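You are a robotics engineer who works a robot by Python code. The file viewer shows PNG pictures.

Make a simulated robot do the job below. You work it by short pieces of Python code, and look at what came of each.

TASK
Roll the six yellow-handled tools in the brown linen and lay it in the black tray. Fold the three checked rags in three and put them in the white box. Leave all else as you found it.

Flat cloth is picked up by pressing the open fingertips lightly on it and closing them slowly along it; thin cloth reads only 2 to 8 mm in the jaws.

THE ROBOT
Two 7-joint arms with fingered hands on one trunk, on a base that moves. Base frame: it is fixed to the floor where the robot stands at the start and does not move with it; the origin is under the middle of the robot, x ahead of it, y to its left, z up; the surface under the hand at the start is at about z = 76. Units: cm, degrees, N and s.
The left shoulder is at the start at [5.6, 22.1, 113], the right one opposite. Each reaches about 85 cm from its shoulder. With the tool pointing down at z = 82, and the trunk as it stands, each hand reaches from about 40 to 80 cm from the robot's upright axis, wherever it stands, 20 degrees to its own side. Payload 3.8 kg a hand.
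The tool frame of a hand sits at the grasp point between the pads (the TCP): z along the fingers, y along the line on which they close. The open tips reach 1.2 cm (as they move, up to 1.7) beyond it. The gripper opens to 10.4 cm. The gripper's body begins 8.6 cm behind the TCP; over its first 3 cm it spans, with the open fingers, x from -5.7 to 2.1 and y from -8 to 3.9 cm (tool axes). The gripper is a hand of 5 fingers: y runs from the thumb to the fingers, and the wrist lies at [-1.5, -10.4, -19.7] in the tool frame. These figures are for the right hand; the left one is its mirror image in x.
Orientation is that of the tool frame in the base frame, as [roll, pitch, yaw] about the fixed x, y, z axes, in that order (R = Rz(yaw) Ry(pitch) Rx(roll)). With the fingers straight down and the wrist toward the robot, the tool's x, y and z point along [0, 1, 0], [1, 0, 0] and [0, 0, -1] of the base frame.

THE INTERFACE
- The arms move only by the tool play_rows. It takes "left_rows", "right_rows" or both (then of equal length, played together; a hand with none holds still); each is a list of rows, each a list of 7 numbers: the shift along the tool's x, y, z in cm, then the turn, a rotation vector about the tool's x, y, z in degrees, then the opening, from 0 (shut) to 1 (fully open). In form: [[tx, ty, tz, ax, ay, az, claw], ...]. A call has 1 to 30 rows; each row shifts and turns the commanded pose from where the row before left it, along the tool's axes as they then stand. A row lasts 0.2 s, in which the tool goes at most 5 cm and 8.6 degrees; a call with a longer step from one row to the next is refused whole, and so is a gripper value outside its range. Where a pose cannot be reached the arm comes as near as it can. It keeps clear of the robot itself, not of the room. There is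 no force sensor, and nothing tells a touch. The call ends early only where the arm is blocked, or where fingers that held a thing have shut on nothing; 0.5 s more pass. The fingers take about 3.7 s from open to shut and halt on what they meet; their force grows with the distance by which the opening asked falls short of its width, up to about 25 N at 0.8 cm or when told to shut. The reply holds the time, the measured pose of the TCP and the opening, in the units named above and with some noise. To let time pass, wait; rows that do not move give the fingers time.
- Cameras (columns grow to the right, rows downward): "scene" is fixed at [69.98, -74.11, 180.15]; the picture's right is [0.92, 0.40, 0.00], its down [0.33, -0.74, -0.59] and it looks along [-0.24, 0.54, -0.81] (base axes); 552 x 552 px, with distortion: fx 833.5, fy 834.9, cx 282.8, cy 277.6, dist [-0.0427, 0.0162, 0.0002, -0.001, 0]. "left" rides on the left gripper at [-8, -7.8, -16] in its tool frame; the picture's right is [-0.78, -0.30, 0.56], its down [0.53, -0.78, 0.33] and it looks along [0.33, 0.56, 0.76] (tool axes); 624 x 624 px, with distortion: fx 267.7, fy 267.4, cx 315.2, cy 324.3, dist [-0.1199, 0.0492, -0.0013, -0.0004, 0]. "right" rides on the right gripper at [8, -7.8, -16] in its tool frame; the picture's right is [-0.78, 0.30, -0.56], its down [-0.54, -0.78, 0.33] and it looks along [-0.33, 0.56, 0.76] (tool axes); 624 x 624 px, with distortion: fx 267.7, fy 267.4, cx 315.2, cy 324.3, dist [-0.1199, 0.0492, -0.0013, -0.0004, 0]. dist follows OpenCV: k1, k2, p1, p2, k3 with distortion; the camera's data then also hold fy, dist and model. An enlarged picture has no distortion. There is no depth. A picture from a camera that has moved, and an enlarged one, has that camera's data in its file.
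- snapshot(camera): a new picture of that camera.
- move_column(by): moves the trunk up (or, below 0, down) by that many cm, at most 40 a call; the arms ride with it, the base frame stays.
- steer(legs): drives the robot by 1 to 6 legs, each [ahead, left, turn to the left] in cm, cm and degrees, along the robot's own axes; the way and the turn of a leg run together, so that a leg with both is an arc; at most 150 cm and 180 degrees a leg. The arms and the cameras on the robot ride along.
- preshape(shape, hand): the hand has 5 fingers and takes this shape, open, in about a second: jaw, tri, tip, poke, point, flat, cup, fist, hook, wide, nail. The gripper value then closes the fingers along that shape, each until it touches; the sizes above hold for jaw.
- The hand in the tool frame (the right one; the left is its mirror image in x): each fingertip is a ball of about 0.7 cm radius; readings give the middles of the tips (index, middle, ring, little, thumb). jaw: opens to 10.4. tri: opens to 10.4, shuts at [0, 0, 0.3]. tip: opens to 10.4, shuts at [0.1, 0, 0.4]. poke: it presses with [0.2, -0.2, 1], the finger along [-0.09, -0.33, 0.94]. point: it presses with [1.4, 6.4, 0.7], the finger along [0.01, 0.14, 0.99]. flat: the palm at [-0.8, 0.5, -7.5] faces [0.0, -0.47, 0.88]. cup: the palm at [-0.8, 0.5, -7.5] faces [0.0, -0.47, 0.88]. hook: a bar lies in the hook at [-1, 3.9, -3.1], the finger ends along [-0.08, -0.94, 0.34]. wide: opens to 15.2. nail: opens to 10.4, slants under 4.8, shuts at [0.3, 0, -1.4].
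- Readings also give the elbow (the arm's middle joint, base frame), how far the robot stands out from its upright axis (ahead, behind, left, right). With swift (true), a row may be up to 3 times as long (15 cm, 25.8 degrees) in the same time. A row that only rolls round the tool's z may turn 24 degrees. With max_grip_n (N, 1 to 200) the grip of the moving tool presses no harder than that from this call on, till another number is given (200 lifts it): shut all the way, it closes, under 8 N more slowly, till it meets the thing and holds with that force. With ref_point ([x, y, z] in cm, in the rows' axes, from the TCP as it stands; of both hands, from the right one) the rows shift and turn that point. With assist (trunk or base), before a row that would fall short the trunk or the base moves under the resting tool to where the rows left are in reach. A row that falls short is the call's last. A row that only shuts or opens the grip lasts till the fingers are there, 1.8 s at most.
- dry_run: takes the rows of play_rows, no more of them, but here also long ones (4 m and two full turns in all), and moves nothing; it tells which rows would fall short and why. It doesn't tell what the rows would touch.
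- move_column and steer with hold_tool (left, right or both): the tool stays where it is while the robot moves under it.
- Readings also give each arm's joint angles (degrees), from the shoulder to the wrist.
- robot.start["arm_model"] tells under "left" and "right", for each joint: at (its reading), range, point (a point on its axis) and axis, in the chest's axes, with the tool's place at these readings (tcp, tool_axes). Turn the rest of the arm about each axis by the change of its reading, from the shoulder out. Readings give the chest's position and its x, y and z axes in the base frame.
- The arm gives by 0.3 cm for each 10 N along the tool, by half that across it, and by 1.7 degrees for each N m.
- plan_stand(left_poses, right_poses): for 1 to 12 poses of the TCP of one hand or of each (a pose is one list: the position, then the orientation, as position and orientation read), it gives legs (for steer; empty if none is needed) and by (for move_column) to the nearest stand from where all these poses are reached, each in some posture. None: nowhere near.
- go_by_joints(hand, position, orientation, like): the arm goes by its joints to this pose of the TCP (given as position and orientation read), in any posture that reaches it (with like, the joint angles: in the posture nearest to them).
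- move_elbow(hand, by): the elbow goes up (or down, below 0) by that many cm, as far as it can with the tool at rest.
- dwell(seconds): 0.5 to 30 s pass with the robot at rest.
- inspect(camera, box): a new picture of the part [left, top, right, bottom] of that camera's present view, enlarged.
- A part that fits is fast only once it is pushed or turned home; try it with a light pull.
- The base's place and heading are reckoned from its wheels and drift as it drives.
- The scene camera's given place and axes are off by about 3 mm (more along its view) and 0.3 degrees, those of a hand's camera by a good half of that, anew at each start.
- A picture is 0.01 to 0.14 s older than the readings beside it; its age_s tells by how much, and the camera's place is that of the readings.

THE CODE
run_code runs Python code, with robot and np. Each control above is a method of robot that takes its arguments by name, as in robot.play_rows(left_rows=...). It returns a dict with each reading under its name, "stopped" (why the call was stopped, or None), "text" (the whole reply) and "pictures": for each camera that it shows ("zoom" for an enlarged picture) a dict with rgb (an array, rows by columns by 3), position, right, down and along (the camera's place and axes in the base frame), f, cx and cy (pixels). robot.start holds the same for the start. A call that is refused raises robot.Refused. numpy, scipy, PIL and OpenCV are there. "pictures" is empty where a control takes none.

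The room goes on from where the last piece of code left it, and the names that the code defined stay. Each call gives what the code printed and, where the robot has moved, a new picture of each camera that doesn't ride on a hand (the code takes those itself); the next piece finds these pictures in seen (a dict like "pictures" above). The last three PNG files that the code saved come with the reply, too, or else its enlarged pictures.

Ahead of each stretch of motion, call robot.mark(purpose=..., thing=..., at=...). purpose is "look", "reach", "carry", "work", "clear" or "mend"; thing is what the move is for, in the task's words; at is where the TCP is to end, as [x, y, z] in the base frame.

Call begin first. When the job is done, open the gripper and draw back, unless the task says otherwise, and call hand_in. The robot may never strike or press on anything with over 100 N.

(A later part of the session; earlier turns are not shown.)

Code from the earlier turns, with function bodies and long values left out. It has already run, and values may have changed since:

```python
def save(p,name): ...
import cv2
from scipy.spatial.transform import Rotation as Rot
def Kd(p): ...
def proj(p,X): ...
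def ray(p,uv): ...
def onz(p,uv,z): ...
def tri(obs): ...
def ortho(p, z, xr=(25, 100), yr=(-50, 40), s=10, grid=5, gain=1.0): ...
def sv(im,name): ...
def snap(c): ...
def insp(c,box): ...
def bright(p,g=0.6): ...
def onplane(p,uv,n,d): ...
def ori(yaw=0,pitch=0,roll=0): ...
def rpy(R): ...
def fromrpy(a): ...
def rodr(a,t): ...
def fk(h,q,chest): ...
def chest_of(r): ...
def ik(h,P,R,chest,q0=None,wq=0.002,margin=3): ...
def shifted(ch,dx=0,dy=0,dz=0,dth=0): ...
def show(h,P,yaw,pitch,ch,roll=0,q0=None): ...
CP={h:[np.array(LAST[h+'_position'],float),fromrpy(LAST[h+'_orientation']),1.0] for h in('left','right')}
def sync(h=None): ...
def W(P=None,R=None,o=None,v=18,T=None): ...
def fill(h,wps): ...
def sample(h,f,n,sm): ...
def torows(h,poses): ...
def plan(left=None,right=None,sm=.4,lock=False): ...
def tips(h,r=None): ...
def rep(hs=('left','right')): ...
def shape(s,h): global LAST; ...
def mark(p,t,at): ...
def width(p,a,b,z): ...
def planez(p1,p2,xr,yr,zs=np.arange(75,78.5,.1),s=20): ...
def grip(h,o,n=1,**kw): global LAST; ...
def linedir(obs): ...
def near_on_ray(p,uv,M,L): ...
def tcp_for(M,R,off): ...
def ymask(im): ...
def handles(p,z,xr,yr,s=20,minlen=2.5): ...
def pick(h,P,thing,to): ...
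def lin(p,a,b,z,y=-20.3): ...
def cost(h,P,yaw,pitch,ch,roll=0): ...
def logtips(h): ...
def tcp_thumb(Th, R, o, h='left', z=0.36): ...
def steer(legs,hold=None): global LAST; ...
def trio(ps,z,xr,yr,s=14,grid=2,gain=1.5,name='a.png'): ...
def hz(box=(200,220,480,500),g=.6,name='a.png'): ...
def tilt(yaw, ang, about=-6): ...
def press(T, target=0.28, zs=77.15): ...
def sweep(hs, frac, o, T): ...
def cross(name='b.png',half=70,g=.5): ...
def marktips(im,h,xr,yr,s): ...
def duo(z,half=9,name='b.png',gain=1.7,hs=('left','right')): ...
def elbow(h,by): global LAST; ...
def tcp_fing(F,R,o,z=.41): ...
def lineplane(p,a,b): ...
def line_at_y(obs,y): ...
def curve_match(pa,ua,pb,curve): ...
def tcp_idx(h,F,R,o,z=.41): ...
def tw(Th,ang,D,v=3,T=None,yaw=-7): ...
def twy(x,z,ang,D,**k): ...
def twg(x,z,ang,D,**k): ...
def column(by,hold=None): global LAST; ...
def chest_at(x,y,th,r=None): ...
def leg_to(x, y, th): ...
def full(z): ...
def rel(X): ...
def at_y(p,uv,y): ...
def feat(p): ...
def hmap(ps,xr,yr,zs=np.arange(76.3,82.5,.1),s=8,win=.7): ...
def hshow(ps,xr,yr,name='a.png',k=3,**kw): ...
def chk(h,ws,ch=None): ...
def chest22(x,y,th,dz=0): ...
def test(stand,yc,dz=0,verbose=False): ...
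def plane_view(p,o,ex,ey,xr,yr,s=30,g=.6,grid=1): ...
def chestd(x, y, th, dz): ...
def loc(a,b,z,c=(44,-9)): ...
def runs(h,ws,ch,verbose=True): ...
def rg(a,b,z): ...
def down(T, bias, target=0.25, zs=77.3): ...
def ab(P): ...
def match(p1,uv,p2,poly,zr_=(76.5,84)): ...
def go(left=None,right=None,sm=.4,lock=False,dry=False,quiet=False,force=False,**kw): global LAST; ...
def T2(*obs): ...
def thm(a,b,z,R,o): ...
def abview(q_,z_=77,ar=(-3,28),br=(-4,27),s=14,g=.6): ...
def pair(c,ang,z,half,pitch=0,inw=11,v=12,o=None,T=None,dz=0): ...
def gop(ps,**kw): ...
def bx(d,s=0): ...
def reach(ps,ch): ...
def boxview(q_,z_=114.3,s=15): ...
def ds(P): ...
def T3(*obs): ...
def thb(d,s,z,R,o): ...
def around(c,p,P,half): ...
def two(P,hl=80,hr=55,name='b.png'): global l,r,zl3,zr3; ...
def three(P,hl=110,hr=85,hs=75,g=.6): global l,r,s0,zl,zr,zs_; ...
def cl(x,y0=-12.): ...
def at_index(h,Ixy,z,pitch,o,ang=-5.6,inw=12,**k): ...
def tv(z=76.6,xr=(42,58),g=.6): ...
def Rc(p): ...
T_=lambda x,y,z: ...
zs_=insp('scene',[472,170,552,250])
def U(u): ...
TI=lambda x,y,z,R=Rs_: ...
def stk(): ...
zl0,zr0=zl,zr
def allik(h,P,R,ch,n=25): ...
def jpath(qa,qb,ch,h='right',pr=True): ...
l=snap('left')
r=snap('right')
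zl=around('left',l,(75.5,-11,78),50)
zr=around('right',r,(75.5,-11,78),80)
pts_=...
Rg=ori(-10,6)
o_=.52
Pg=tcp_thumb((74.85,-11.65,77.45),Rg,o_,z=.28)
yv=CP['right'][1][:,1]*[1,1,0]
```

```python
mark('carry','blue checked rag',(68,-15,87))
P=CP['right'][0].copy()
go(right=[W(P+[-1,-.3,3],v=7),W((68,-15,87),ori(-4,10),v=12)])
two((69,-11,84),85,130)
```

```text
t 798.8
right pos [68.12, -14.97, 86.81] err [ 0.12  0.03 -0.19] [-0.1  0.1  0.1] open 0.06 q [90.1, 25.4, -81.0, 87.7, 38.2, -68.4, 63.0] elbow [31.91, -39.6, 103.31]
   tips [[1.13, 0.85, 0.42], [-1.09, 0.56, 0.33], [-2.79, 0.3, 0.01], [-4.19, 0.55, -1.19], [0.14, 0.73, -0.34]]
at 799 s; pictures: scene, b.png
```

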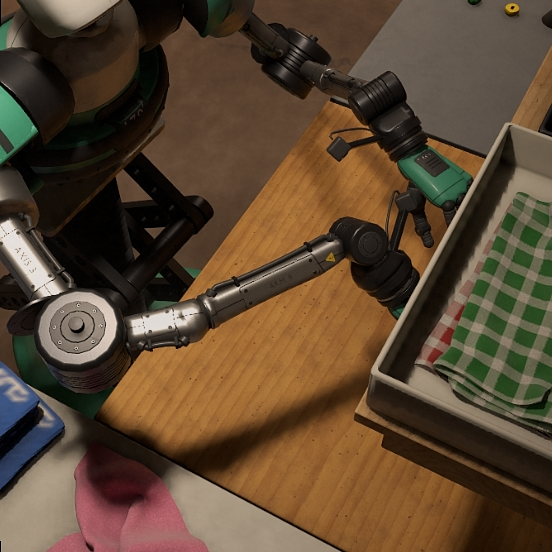

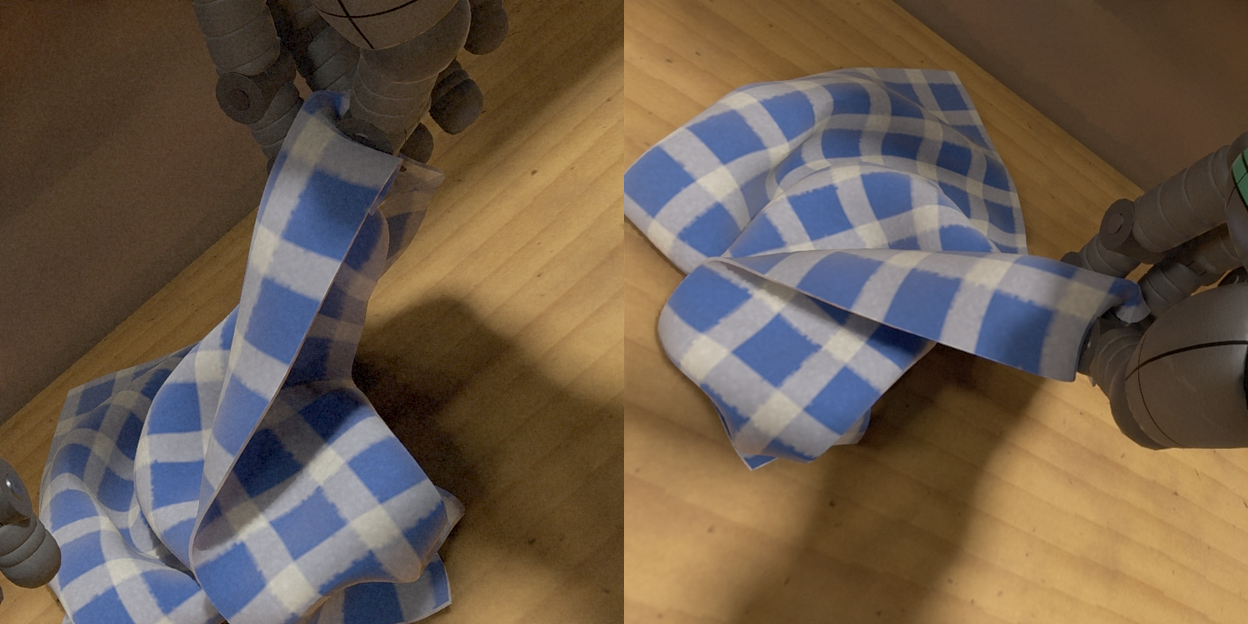

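```python
mark('carry','blue checked rag',(53,-18,104))
ok=go(right=[W((61,-16.5,90),ori(-8,12),v=14),W((55,-18,91),ori(-12,14),v=14)],left=[W((56.5,8,88),ori(-32,18,-14),.3,v=9)])
if ok: column(14)
three((56,-14,90),150,200,110)
```

```text
t 801.1
left pos [56.67, 7.93, 87.83] err [ 0.17 -0.07 -0.17] [-0.1  0.1  0.1] open 2.82 q [17.4, 45.5, -0.9, 125.5, 61.1, -61.9, 8.4] elbow [21.59, 37.9, 88.6]
   tips [[-0.54, 2.16, 0.46], [1.09, 2.25, 0.41], [2.76, 2.34, -0.02], [4.24, 2.5, -1.24], [-0.05, -2.37, 0.33]]
right pos [55.11, -18.0, 90.89] err [ 0.11  0.   -0.11] [-0.   0.3  0.4] open 0.03 q [89.8, 41.9, -79.8, 123.2, 33.2, -88.6, 80.2] elbow [26.9, -46.31, 104.2]
   tips [[0.59, 0.98, 0.63], [-1.33, 0.63, 0.16], [-2.85, 0.19, 0.05], [-4.19, 0.55, -1.19], [-0.05, 0.69, -0.33]]
None [-31.1, 14.5] [1.96, -2.41, 123.94] [[0.986, -0.1565, -0.0582], [0.1567, 0.9876, -0.0001], [0.0575, -0.009, 0.9983]] [58.0, 37.0, 52.0, 42.0]
left pos [56.69, 7.94, 101.62] err [0. 0. 0.] [0. 0. 0.] open 2.82 q [19.0, 48.8, -12.2, 115.6, 63.1, -55.9, 7.9] elbow [20.68, 38.8, 105.51]
   tips [[-0.54, 2.16, 0.46], [1.09, 2.25, 0.41], [2.76, 2.34, -0.02], [4.24, 2.5, -1.24], [-0.05, -2.37, 0.33]]
right pos [55.16, -17.94, 104.75] err [0. 0. 0.] [0. 0. 0.] open 0.03 q [53.9, 29.3, -52.0, 114.1, 15.8, -91.9, 57.6] elbow [21.91, -40.41, 108.29]
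   tips [[0.59, 0.98, 0.63], [-1.33, 0.63, 0.16], [-2.85, 0.19, 0.05], [-4.19, 0.55, -1.19], [-0.05, 0.69, -0.33]]
at 805 s; pictures: scene, a.png, b.png, c.png
```

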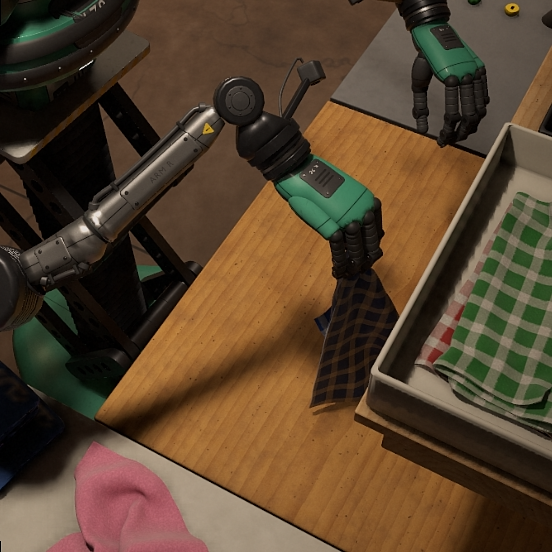

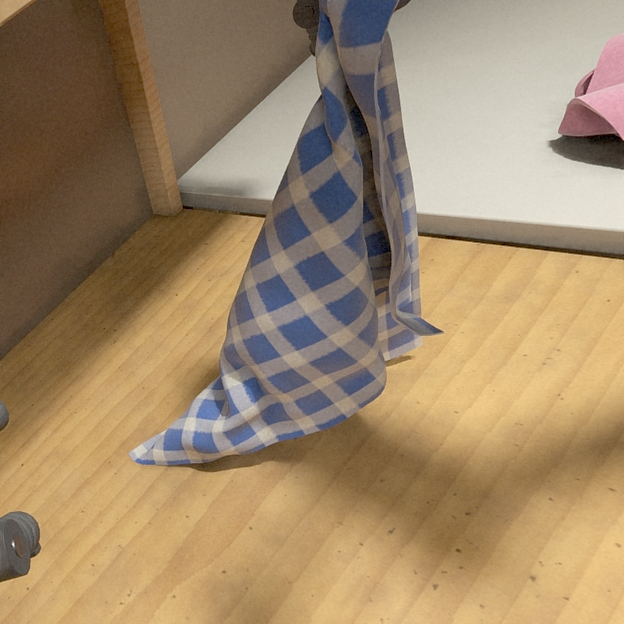

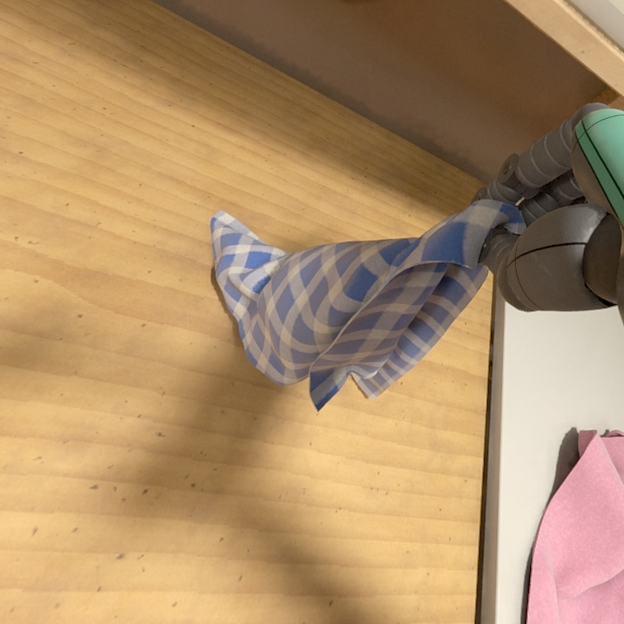

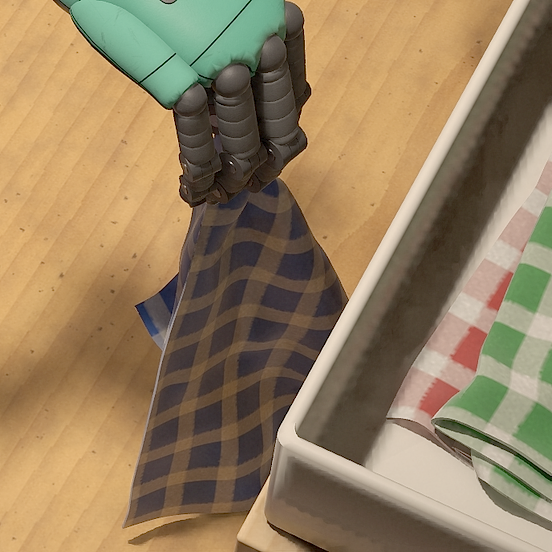

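```python
K1,e=tri([(zl,(444,333)),(zr,(319,411)),(zs_,(135,306))]);print(K1,e)
print('K3',tri([(zr,(370,398)),(zs_,(122,528))]))
print('tail',tri([(zl,(130,455)),(zr,(218,211))]))
three(K1+[1,0,3],55,55,40)
print(l['position'],r['position'])
```

```text
[ 49.91 -17.15  87.66] [0.21, 0.35, 0.42]
K3 (array([ 52.68, -24.8 ,  78.29]), [0.47, 0.47])
tail (array([68.19, -6.26, 76.29]), [0.04, 0.04])
[ 43.74  11.42 115.93] [ 45.54  -7.74 118.41]
at 805 s; pictures: a.png, b.png, c.png
```

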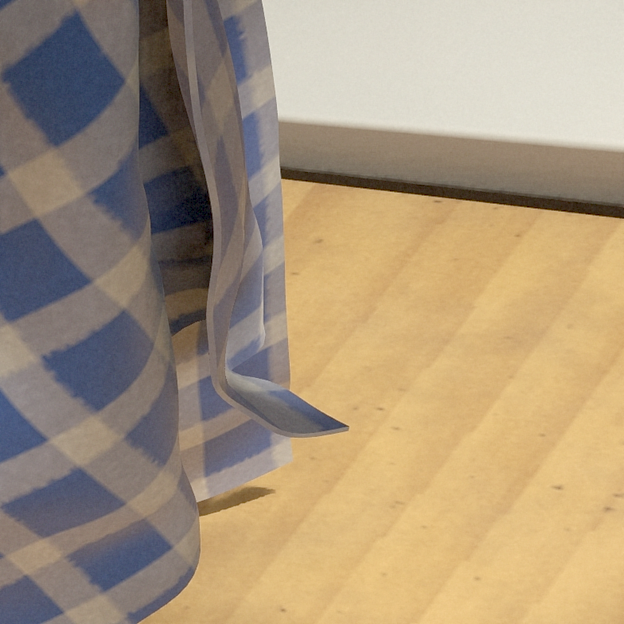

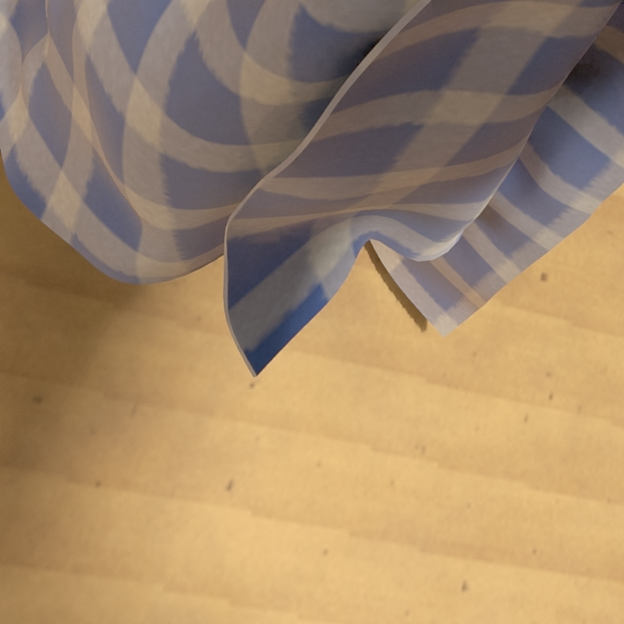

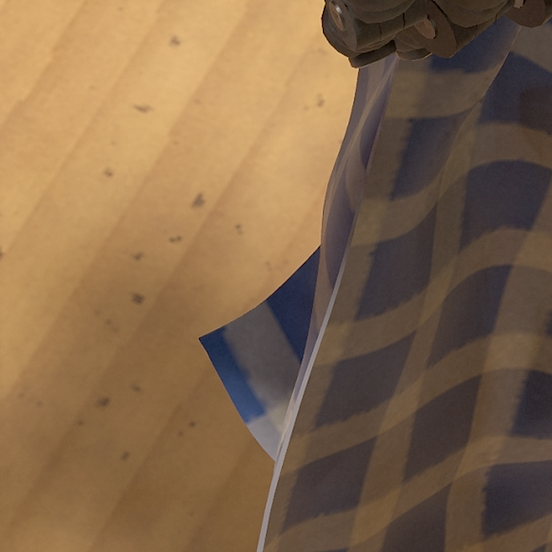

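```python
print(tri([(zl,(349,428)),(zr,(256,377)),(zs_,(200,339))]),tri([(zl,(349,428)),(zs_,(200,339))]),tri([(zl,(349,428)),(zr,(256,377))]))
pl=[(185,0),(190,100),(210,190),(215,270),(210,330),(218,385),(250,415),(290,436),(320,435),(349,428)]
for uv in [(256,377),(235,340),(225,290),(228,225),(255,190),(290,165),(330,110),(380,45),(425,0)]:
    P,d=match(zr,uv,zl,pl,(82,104));print('short',uv,P.round(2),d)
pl2=[(349,428),(300,400),(270,383),(232,372)]
for uv in [(325,305),(365,243)]:
    P,d=match(zr,uv,zl,pl2,(82,104));print('long',uv,P.round(2),d)
print(tri([(zr,(325,305)),(zs_,(250,432))]),tri([(zr,(440,255)),(zl,(262,343))]))
# big fold silhouette
print('fold bottom',tri([(zl,(199,560)),(zr,(140,284))]))
for uv in [(140,100),(152,250),(178,400),(199,540)]:
    v=ray(zl,uv);o=np.array(zl['position']);print(uv,[(o+v*(yy-o[1])/v[1]).round(1).tolist() for yy in (-11,-14)])
```

```text
(array([ 49.88, -17.14,  87.68]), [0.19, 0.29, 0.4]) (array([ 49.73, -17.08,  87.6 ]), [0.27, 0.27]) (array([ 50.15, -17.34,  87.26]), [0.08, 0.08])
short (256, 377) [ 50.27 -17.4   87.06] 0.1
short (235, 340) [ 50.81 -16.74  87.34] 0.2
short (225, 290) [ 51.43 -16.03  88.38] 0.5
short (228, 225) [ 52.01 -15.16  90.68] 0.2
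short (255, 190) [ 52.01 -14.78  93.2 ] 0.2
short (290, 165) [ 52.13 -14.87  94.48] 0.4
short (330, 110) [ 52.35 -14.58  96.8 ] 0.6
short (380, 45) [ 52.52 -14.26  99.38] 0.3
short (425, 0) [ 53.03 -14.54 100.04] 25.4
long (325, 305) [ 51.66 -18.49  86.98] 0.2
long (365, 243) [ 52.98 -19.18  86.68] 4.6
(array([ 51.34, -18.46,  87.36]), [0.27, 0.27]) (array([ 53.06, -21.32,  85.78]), [0.11, 0.11])
fold bottom (array([ 52.22, -15.56,  83.6 ]), [0.07, 0.07])
(140, 100) [[52.0, -11.0, 100.2], [53.1, -14.0, 98.1]]
(152, 250) [[51.8, -11.0, 97.1], [52.9, -14.0, 94.6]]
(178, 400) [[51.3, -11.0, 93.5], [52.3, -14.0, 90.5]]
(199, 540) [[50.8, -11.0, 89.7], [51.7, -14.0, 86.2]]
at 805 s; pictures: none, as the robot has not moved
```

```python
zlA=around('left',l,(55,-14,86),100);zrA=around('right',r,(55,-14,86),90)
sv(bright(zlA,.65),'a.png');sv(bright(zrA,.65),'b.png')
def depthmap(p1,p2,step=12,win=22,zr_=(76,104)):
    g1=np.asarray(p1['rgb']).astype('float32');g2=np.asarray(p2['rgb']).astype('float32')
    f=lambda g:(g[...,2]-g[...,0])/(g.sum(2)+30)
    g1,g2=f(g1),f(g2);n=g1.shape[0]
    U,V=np.meshgrid(np.arange(n),np.arange(n));K,_=Kd(p1)
    D=np.stack([(U-K[0,2])/K[0,0],(V-K[1,2])/K[1,1],np.ones_like(U)],-1)@Rc(p1)
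    o=np.array(p1['position']);best=np.full((n,n),-1.);bp=np.zeros((n,n,3))
    bl=lambda a:cv2.GaussianBlur(a,(0,0),win*.6)
    m1=bl(g1);v1=bl(g1*g1)-m1*m1
    for nrm in ([1,0,0],[.8,-.5,-.3],[.5,-.8,-.3]):
        nrm=np.array(nrm,float);nrm/=np.linalg.norm(nrm)
        for c in np.arange(-7,7,.12):
            t=((np.array([55,-13,87])-o)@nrm+c)/(D@nrm);P=o+D*t[...,None]
            uv=proj(p2,P.reshape(-1,3)).reshape(n,n,2).astype('float32');w=cv2.remap(g2,uv[...,0],uv[...,1],cv2.INTER_LINEAR)
            m2=bl(w);s_=(bl(w*g1)-m1*m2)/np.sqrt(np.maximum(v1,1e-5)*np.maximum(bl(w*w)-m2*m2,1e-5))
            k=s_>best;best[k]=s_[k];bp[k]=P[k]
    return best,bp
b_,bp=depthmap(zlA,zrA)
for v in range(120,480,40):
    print(v,[(u,bp[v,u].round(1).tolist(),round(float(b_[v,u]),2)) for u in range(240,400,25) if b_[v,u]>.8])
```

```text
120 [(315, [54.6, -14.2, 96.3], 0.91)]
160 []
200 [(240, [57.0, -13.2, 92.9], 0.84), (290, [55.2, -13.5, 92.9], 0.81), (340, [53.8, -14.3, 92.6], 0.81)]
240 [(240, [57.0, -12.9, 90.9], 0.83), (265, [56.0, -13.1, 91.0], 0.81), (290, [55.1, -13.2, 91.1], 0.84), (315, [54.3, -13.4, 91.1], 0.86), (340, [53.7, -14.1, 90.7], 0.85)]
280 [(265, [55.9, -12.6, 89.1], 0.9)]
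320 []
360 [(340, [53.7, -14.2, 83.1], 0.81), (365, [53.0, -15.0, 82.6], 0.88), (390, [52.3, -15.8, 82.1], 0.91)]
400 [(290, [55.2, -12.7, 81.0], 0.85), (315, [54.3, -13.2, 80.9], 0.97), (340, [53.5, -13.7, 80.8], 0.95), (365, [52.7, -14.2, 80.6], 0.91)]
440 [(240, [57.1, -11.3, 78.1], 0.89), (265, [56.0, -11.7, 78.3], 0.91), (315, [54.1, -12.5, 78.6], 0.85)]
at 805 s; pictures: a.png, b.png
```

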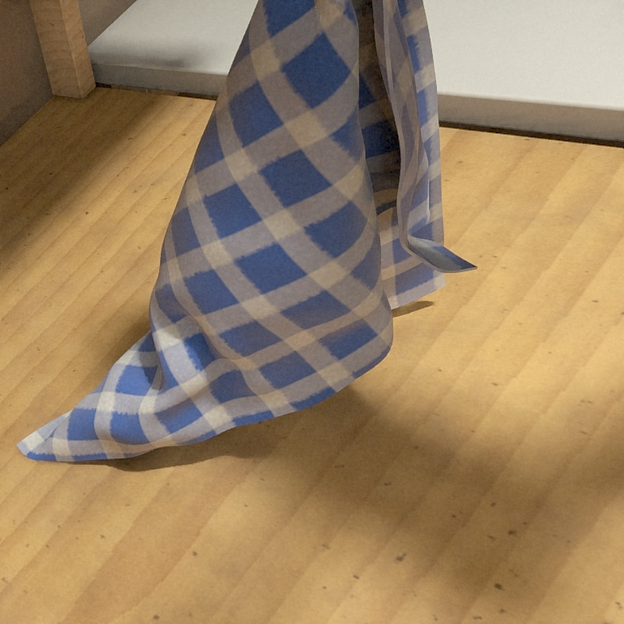

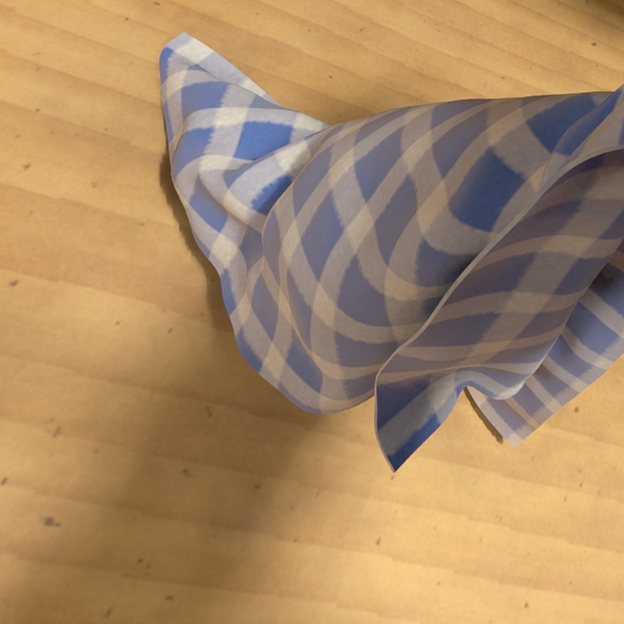

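```python
def axes(zv,yv):
    zv=np.array(zv,float);zv/=np.linalg.norm(zv);yv=np.array(yv,float);yv-=zv*(yv@zv);yv/=np.linalg.norm(yv)
    return np.stack([np.cross(yv,zv),yv,zv],1)
Rh=axes((.1,-.88,-.46),(.95,.22,-.2));print(Rh.round(2))
Tg=np.array([51.85,-17.0,88.8])
Ppre=Tg-1.3*Rh[:,1]-4.5*Rh[:,2];print(Ppre)
mark('reach','blue checked rag',Tg)
ok=go(left=[W(Ppre-7*Rh[:,2]+[0,1,0],Rh,.3,v=18),W(Ppre,v=10)])
print(tips('left').round(2))
three(Tg+[0,1,0],95,70,45)
```

```text
[[-0.28  0.96  0.1 ]
 [ 0.42  0.22 -0.88]
 [-0.86 -0.2  -0.46]]
[ 50.1575466  -13.31175713  91.13933025]
t 808.1
left pos [50.07, -13.29, 91.31] err [-0.09  0.02  0.17] [ 0.  -0.2  0. ] open 2.82 q [3.7, 12.3, -28.1, 111.8, 11.9, -45.4, 81.8] elbow [12.79, 23.21, 94.98]
   tips [[-0.54, 2.16, 0.46], [1.09, 2.25, 0.41], [2.76, 2.34, -0.02], [4.24, 2.5, -1.24], [-0.05, -2.37, 0.33]]
[[ 52.33 -13.46  91.13]
 [ 51.96 -12.71  89.73]
 [ 51.54 -11.61  88.46]
 [ 51.16  -9.88  87.71]
 [ 47.85 -14.11  91.68]]
at 808 s; pictures: scene, a.png, b.png, c.png
```

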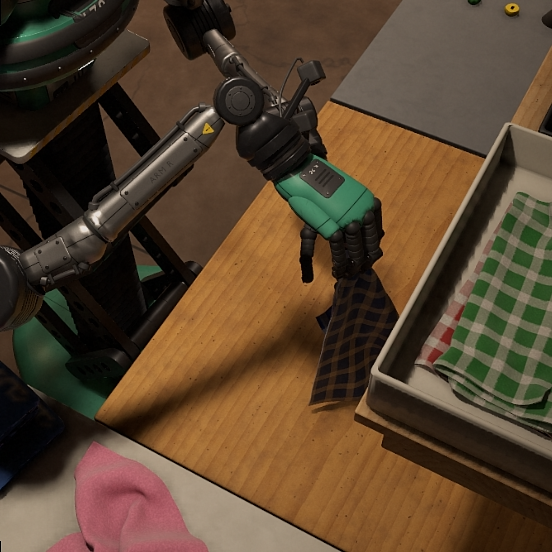

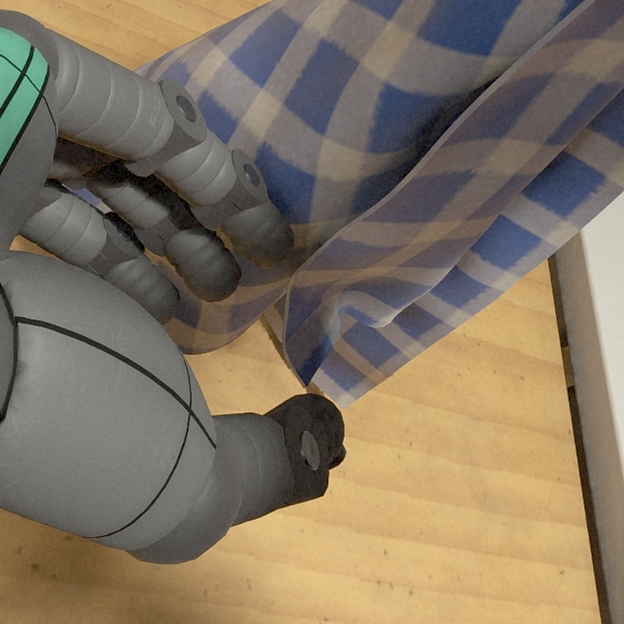

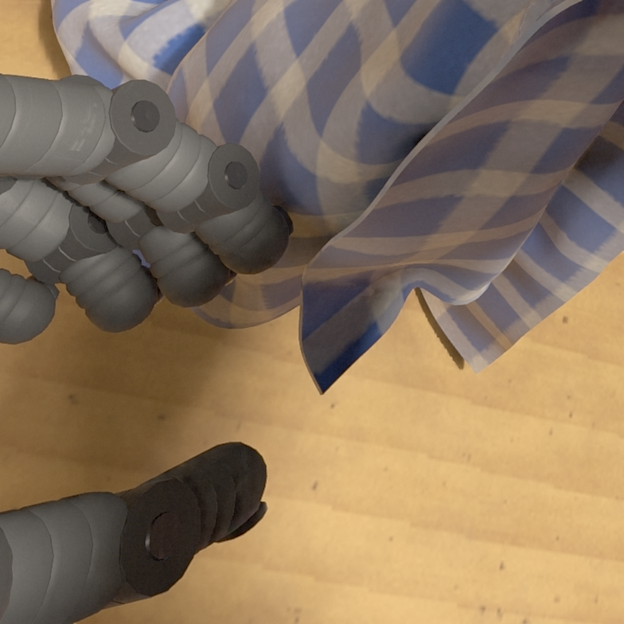

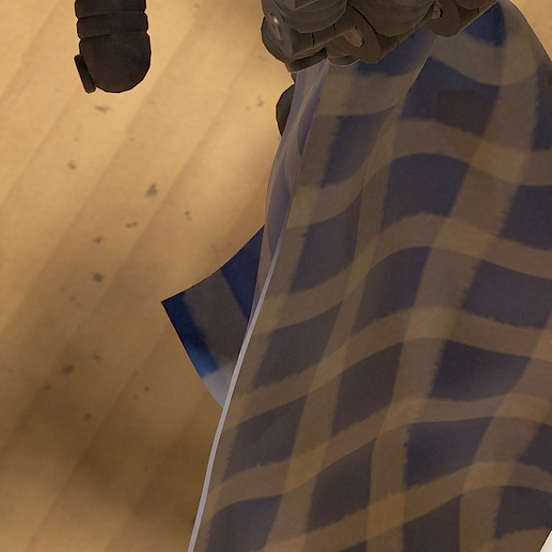

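```python
tp=tips('left')
print('proj idx',proj(zl,tp[[0,1,4]]).round(0),proj(zr,tp[[0,1,4]]).round(0),proj(zs_,tp[[0,1,4]]).round(0))
print('K1',tri([(zl,(305,387)),(zr,(323,394)),(zs_,(161,301))]),tri([(zl,(305,387)),(zs_,(161,301))]))
print('thumb',tri([(zl,(310,426)),(zr,(230,478)),(zs_,(117,60))]),tp[4].round(2))
ps_=[(161,301),(205,279),(240,252),(262,227)]
for uv in [(305,387),(287,355),(284,325),(290,285)]:
    print(uv,match(zl,uv,zs_,ps_,(82,95)))
for uv in [(323,394),(305,350),(300,310),(305,275),(330,240),(360,218)]:
    print(uv,match(zr,uv,zs_,ps_,(82,95)))
def ov(p,pts,g=.6):
    im=bright(p,g).copy()
    for P,c in pts:
        for u in proj(p,P): cv2.circle(im,(int(u[0]),int(u[1])),4,c,-1)
    return im
zv=Rh[:,2];path=[(np.array([tp[0]+zv*t for t in (0,1.5,3,4.5)]),(255,0,0)),(np.array([tp[1]+zv*t for t in (0,1.5,3,4.5)]),(255,160,0)),(np.array([tp[4]+zv*t for t in (0,1.5,3,4.5)]),(0,255,0))]
sv(ov(zl,path),'a.png');sv(ov(zr,path),'b.png');sv(ov(zs_,path),'c.png')
```

```text
proj idx [[269. 235.]
 [216. 265.]
 [312. 419.]] [[246. 247.]
 [187. 274.]
 [215. 494.]] [[349. 136.]
 [341. 141.]
 [144.  75.]]
K1 (array([ 49.9 , -16.75,  87.67]), [0.23, 0.38, 0.39]) (array([ 49.7 , -16.65,  87.56]), [0.24, 0.24])
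thumb (array([ 47.66, -14.13,  91.94]), [0.21, 0.43, 0.41]) [ 47.85 -14.11  91.68]
(305, 387) (array([ 49.85577852, -16.42771137,  87.76      ]), np.float64(0.4))
(287, 355) (array([ 50.52242667, -15.64753556,  88.16      ]), np.float64(0.2))
(284, 325) (array([ 51.02705046, -15.11795721,  88.94      ]), np.float64(0.4))
(290, 285) (array([ 51.8703815 , -14.93413516,  89.62      ]), np.float64(37.9))
(323, 394) (array([ 50.14296067, -16.65089354,  88.44      ]), np.float64(0.3))
(305, 350) (array([ 50.88643709, -15.82682085,  89.04      ]), np.float64(0.2))
(300, 310) (array([ 51.54758743, -15.30465795,  89.72      ]), np.float64(17.2))
(305, 275) (array([ 52.21058789, -15.13376141,  90.02      ]), np.float64(50.0))
(330, 240) (array([ 52.84159901, -15.29564684,  90.74      ]), np.float64(77.1))
(360, 218) (array([ 53.20575198, -15.63151408,  91.5       ]), np.float64(89.8))
at 808 s; pictures: a.png, b.png, c.png
```

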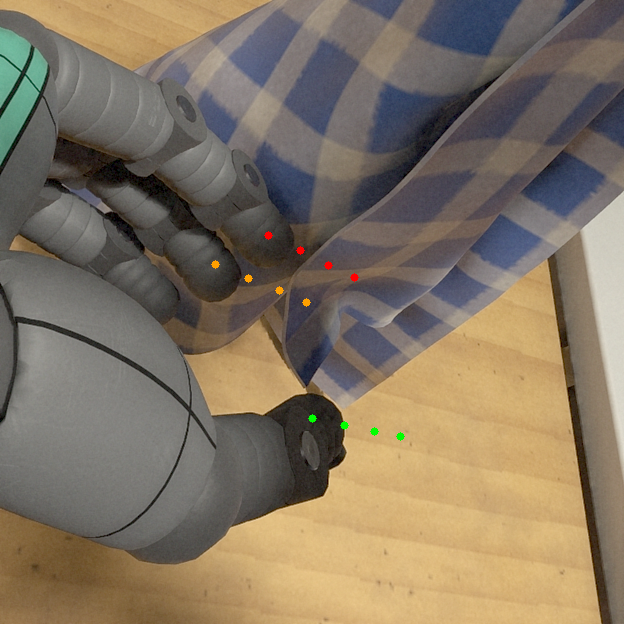

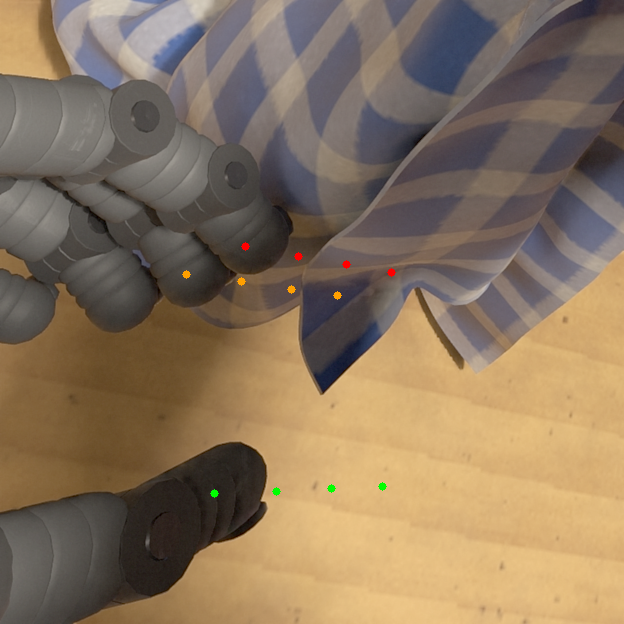

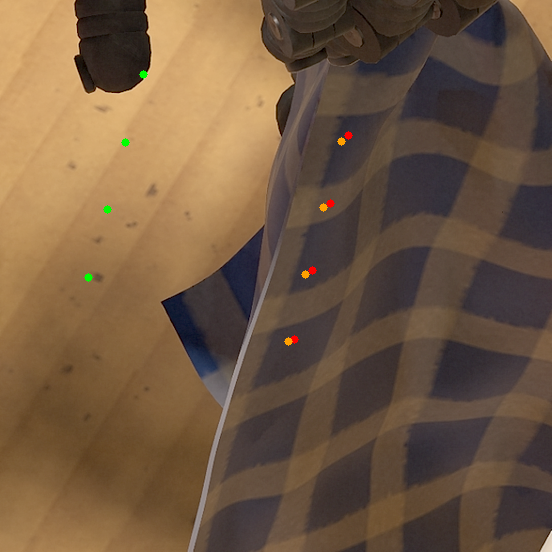

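```python
P=CP['left'][0].copy()
go(left=[W(P+.4*Rh[:,1]+.8*zv,v=5),W(P+.4*Rh[:,1]+4.4*zv,v=5)],sm=.2,quiet=True)
three(Tg+[0,1,0],95,70,45)
print(tips('left').round(2))
```

```text
[[ 53.18 -17.24  88.94]
 [ 52.81 -16.49  87.54]
 [ 52.38 -15.39  86.28]
 [ 52.   -13.66  85.53]
 [ 48.7  -17.89  89.5 ]]
at 811 s; pictures: scene, a.png, b.png, c.png
```

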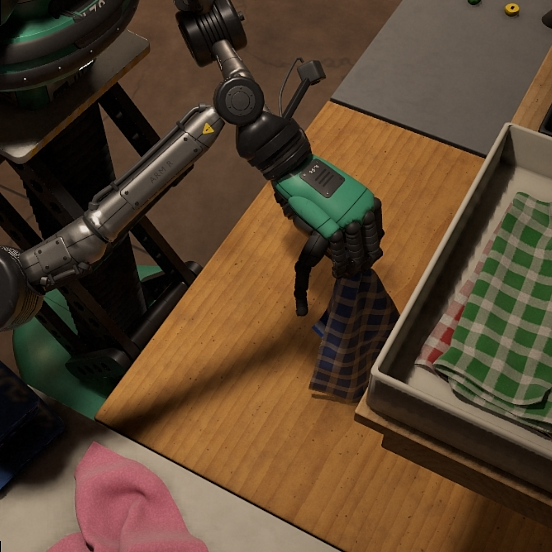

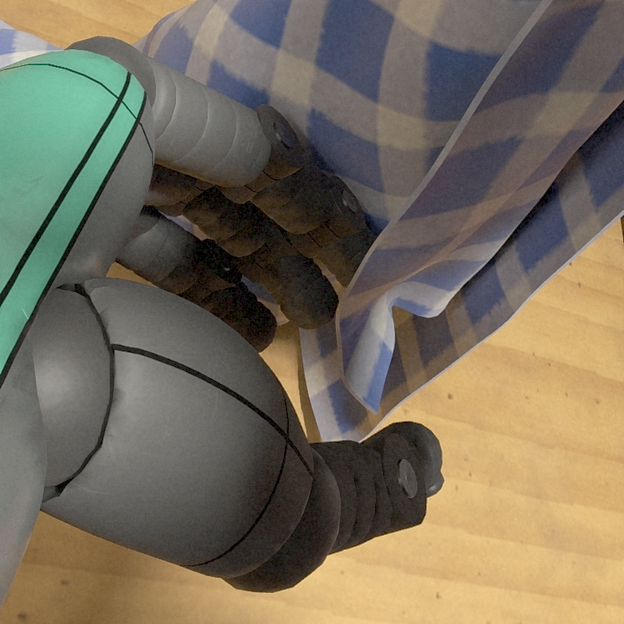

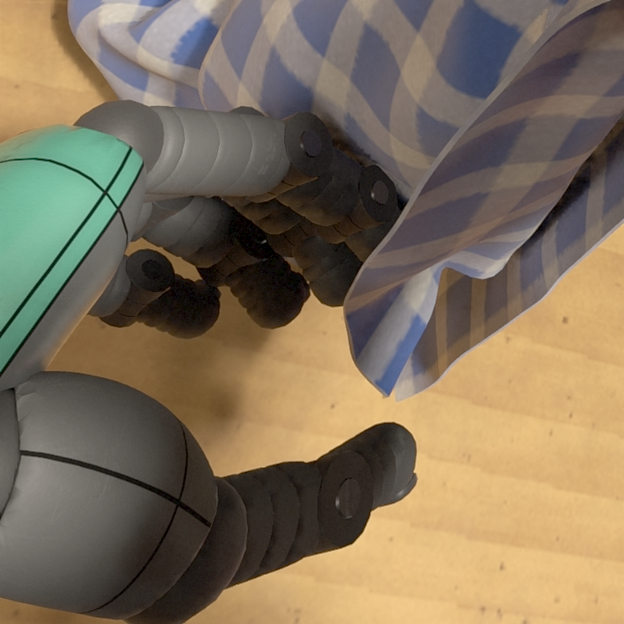

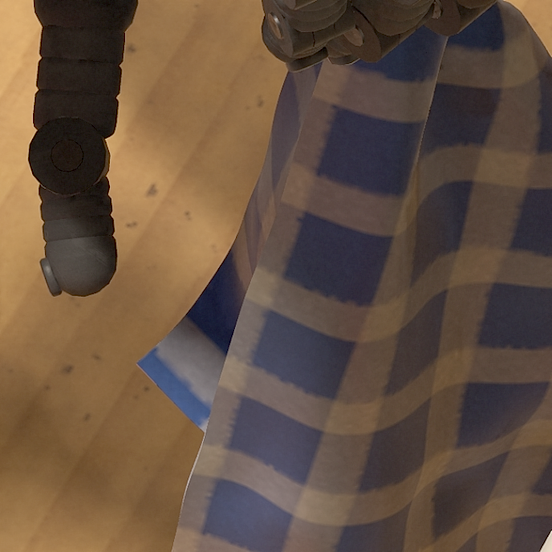

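```python
mark('work','blue checked rag',(51.3,-18.5,89))
P=CP['left'][0].copy()
go(left=[W(P+[.1,-1.3,-.15],o=.24,T=.6),W(P+[.35,-1.45,-.2],o=0,T=1.2)],sm=.2,quiet=True)
grip('left',0,2)
three(Tg+[0,-1,0],95,70,45)
```

```text
left pos [51.3, -18.55, 88.94] err [-0.03  0.01  0.11] [-0.  -0.1 -0.1] open 0.42 q [13.0, 11.3, -38.4, 100.4, 4.4, -40.8, 94.5] elbow [17.0, 21.58, 95.61]
   tips [[-0.31, 1.01, 0.3], [1.08, 0.71, 0.23], [2.76, 0.6, -0.03], [4.32, 0.73, -1.17], [0.0, -0.03, -0.04]]
at 815 s; pictures: scene, a.png, b.png, c.png
```

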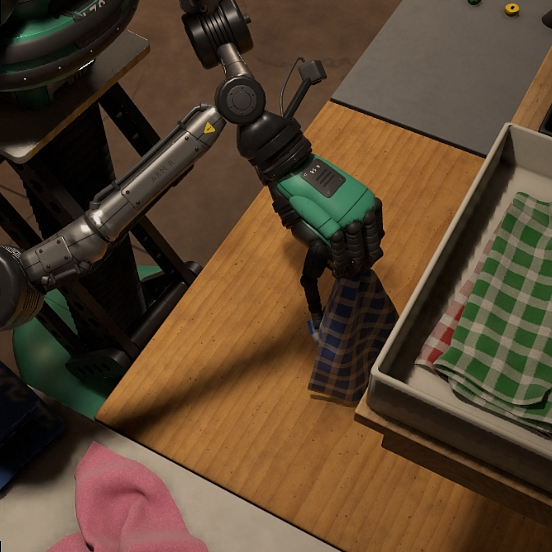

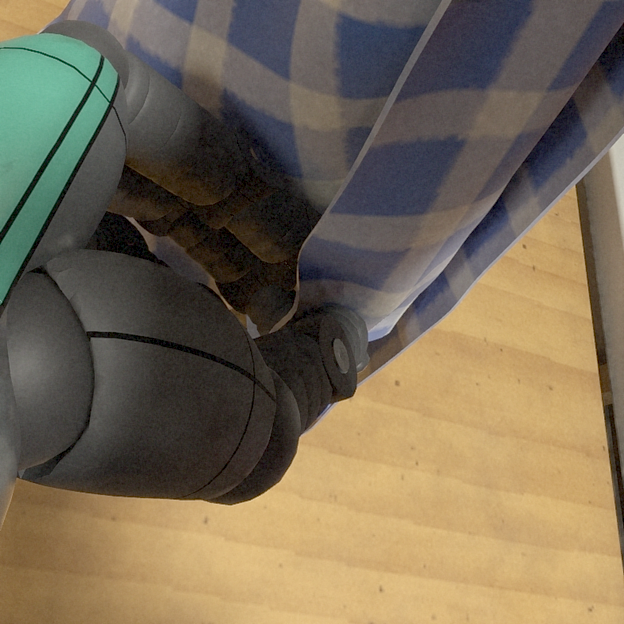

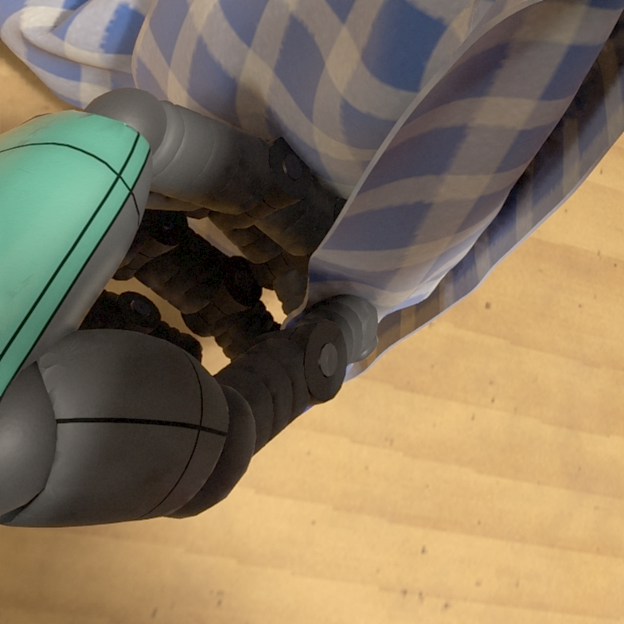

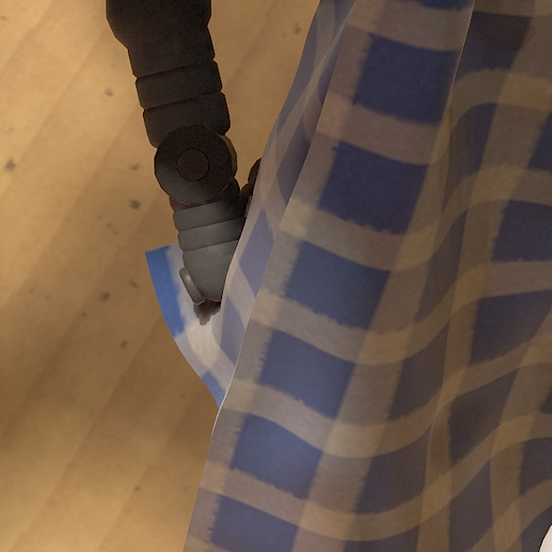

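```python
from scipy.spatial.transform import Slerp
def slp(Ra,Rb,t): return Slerp([0,1],Rot.from_matrix([Ra,Rb]))(t).as_matrix()
def rollin(R,ang,deg):
    ax=np.array([np.cos(np.radians(ang)),np.sin(np.radians(ang)),0]);return Rot.from_rotvec(ax*np.radians(deg)).as_matrix()@R
wl,wr=pair((55,-12),-5,112,8.5,30,13)
Rl1=rollin(wl['R'],-5,-15);Pr0=CP['right'][0].copy();Rr0=CP['right'][1].copy();Rl0=CP['left'][1].copy()
Pr1=np.array(wr['P'])+[0,0,-.8]
L=[];R_=[]
for t,a,dx in ((.2,25,-4.),(.45,50,-3.),(.72,73,-1),(1,93,1.45)):
    Pr=Pr0+(Pr1-Pr0)*t;rad=16.3+.6*t;rr=np.sqrt(rad**2-dx**2)
    L.append(W(Pr+[dx,rr*np.sin(np.radians(a)),-rr*np.cos(np.radians(a))],slp(Rl0,Rl1,t),v=12));R_.append(W(Pr,slp(Rr0,wr['R'],t),v=12))
print([np.round(w['P'],1) for w in L])
mark('work','blue checked rag',L[-1]['P'])
ok=go(left=L,right=R_,lock=True)
l=snap('left');r=snap('right');sv(bright(l),'a.png');sv(bright(r),'b.png')
```

```text
[array([ 51. , -11.7,  91.6]), array([51.8, -6.6, 97.2]), array([ 53.5,  -3.8, 104.5]), array([ 55.7,  -3.7, 112.1])]
t 818.7
left pos [55.65, -3.63, 112.21] err [-0.06  0.02  0.13] [ 0.2  0.1 -0.3] open 0.3 q [42.6, 36.2, -39.8, 129.6, 10.9, -76.5, 54.9] elbow [28.9, 31.59, 106.21]
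   tips [[-0.79, 0.92, 0.44], [1.02, 0.65, 0.21], [2.82, 0.35, 0.03], [4.31, 0.6, -1.15], [-0.23, 0.2, -0.08]]
right pos [54.22, -20.54, 111.35] err [-0.04 -0.07  0.15] [-0.2  0.2  0.4] open 0.03 q [51.6, 45.3, -46.3, 126.5, 21.4, -70.9, 43.4] elbow [16.89, -46.69, 110.69]
   tips [[0.59, 0.98, 0.63], [-1.36, 0.56, 0.15], [-2.85, 0.19, 0.05], [-4.19, 0.55, -1.19], [-0.05, 0.69, -0.33]]
at 820 s; pictures: scene, a.png, b.png
```

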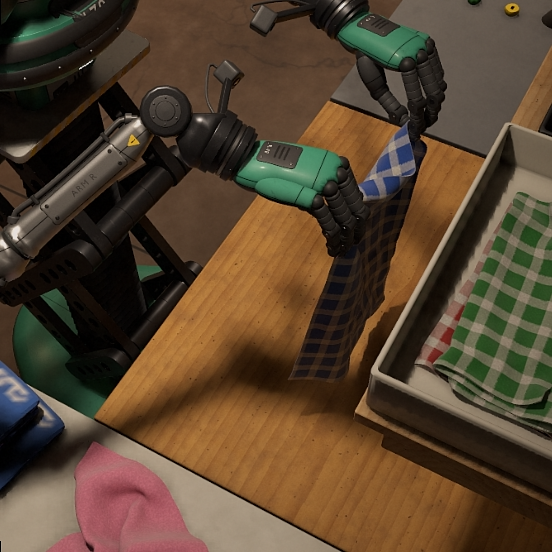

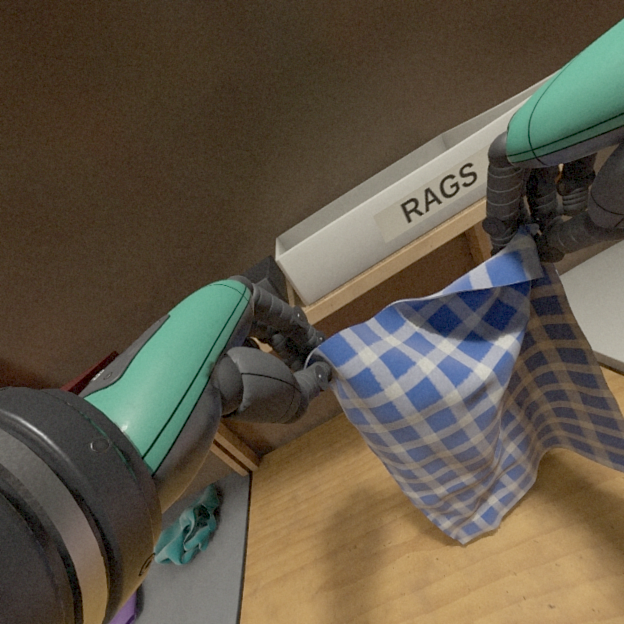

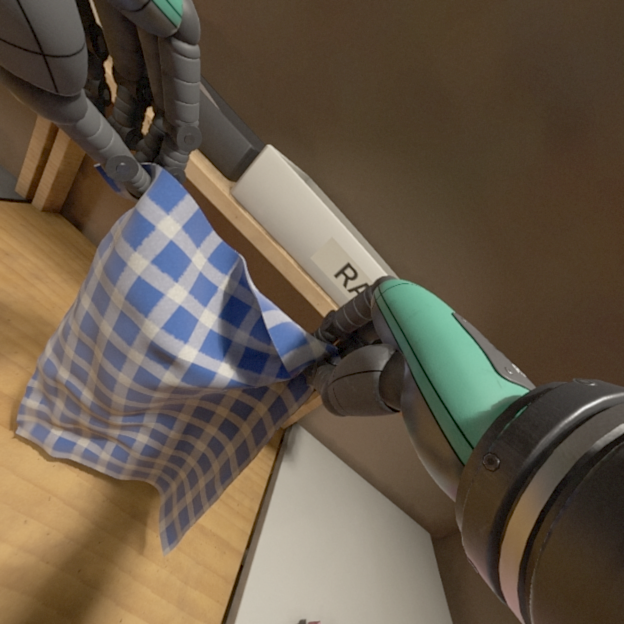

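```python
s0=snap('scene')
print('BL',tri([(l,(462,543)),(r,(17,432))]),'BR',tri([(r,(168,551)),(s0,(290,379))]),'mid',tri([(l,(545,450)),(r,(158,487))]))
ey=np.array([np.sin(np.radians(5)),np.cos(np.radians(5)),0])
a=plane_view(l,[55,-12,0],-ey,[0,0,1],(-16,16),(75,117),s=16,g=.6,grid=2);b=plane_view(r,[55,-12,0],-ey,[0,0,1],(-16,16),(75,117),s=16,g=.6,grid=2)
sv(np.concatenate([a,b],1),'a.png')
zl=around('left',l,(54.5,-19,109),70);zr=around('right',r,(55.6,-5,110),70)
sv(np.concatenate([bright(zl),bright(zr)],1),'b.png');sv(bright(insp('scene',[220,110,520,410]),.55),'c.png')
```

```text
BL (array([55.86, -5.48, 78.66]), [0.48, 0.48]) BR (array([ 50.02, -25.6 ,  85.87]), [0.32, 0.32]) mid (array([ 60.03, -23.4 ,  75.63]), [0.26, 0.26])
at 822 s; pictures: a.png, b.png, c.png
```

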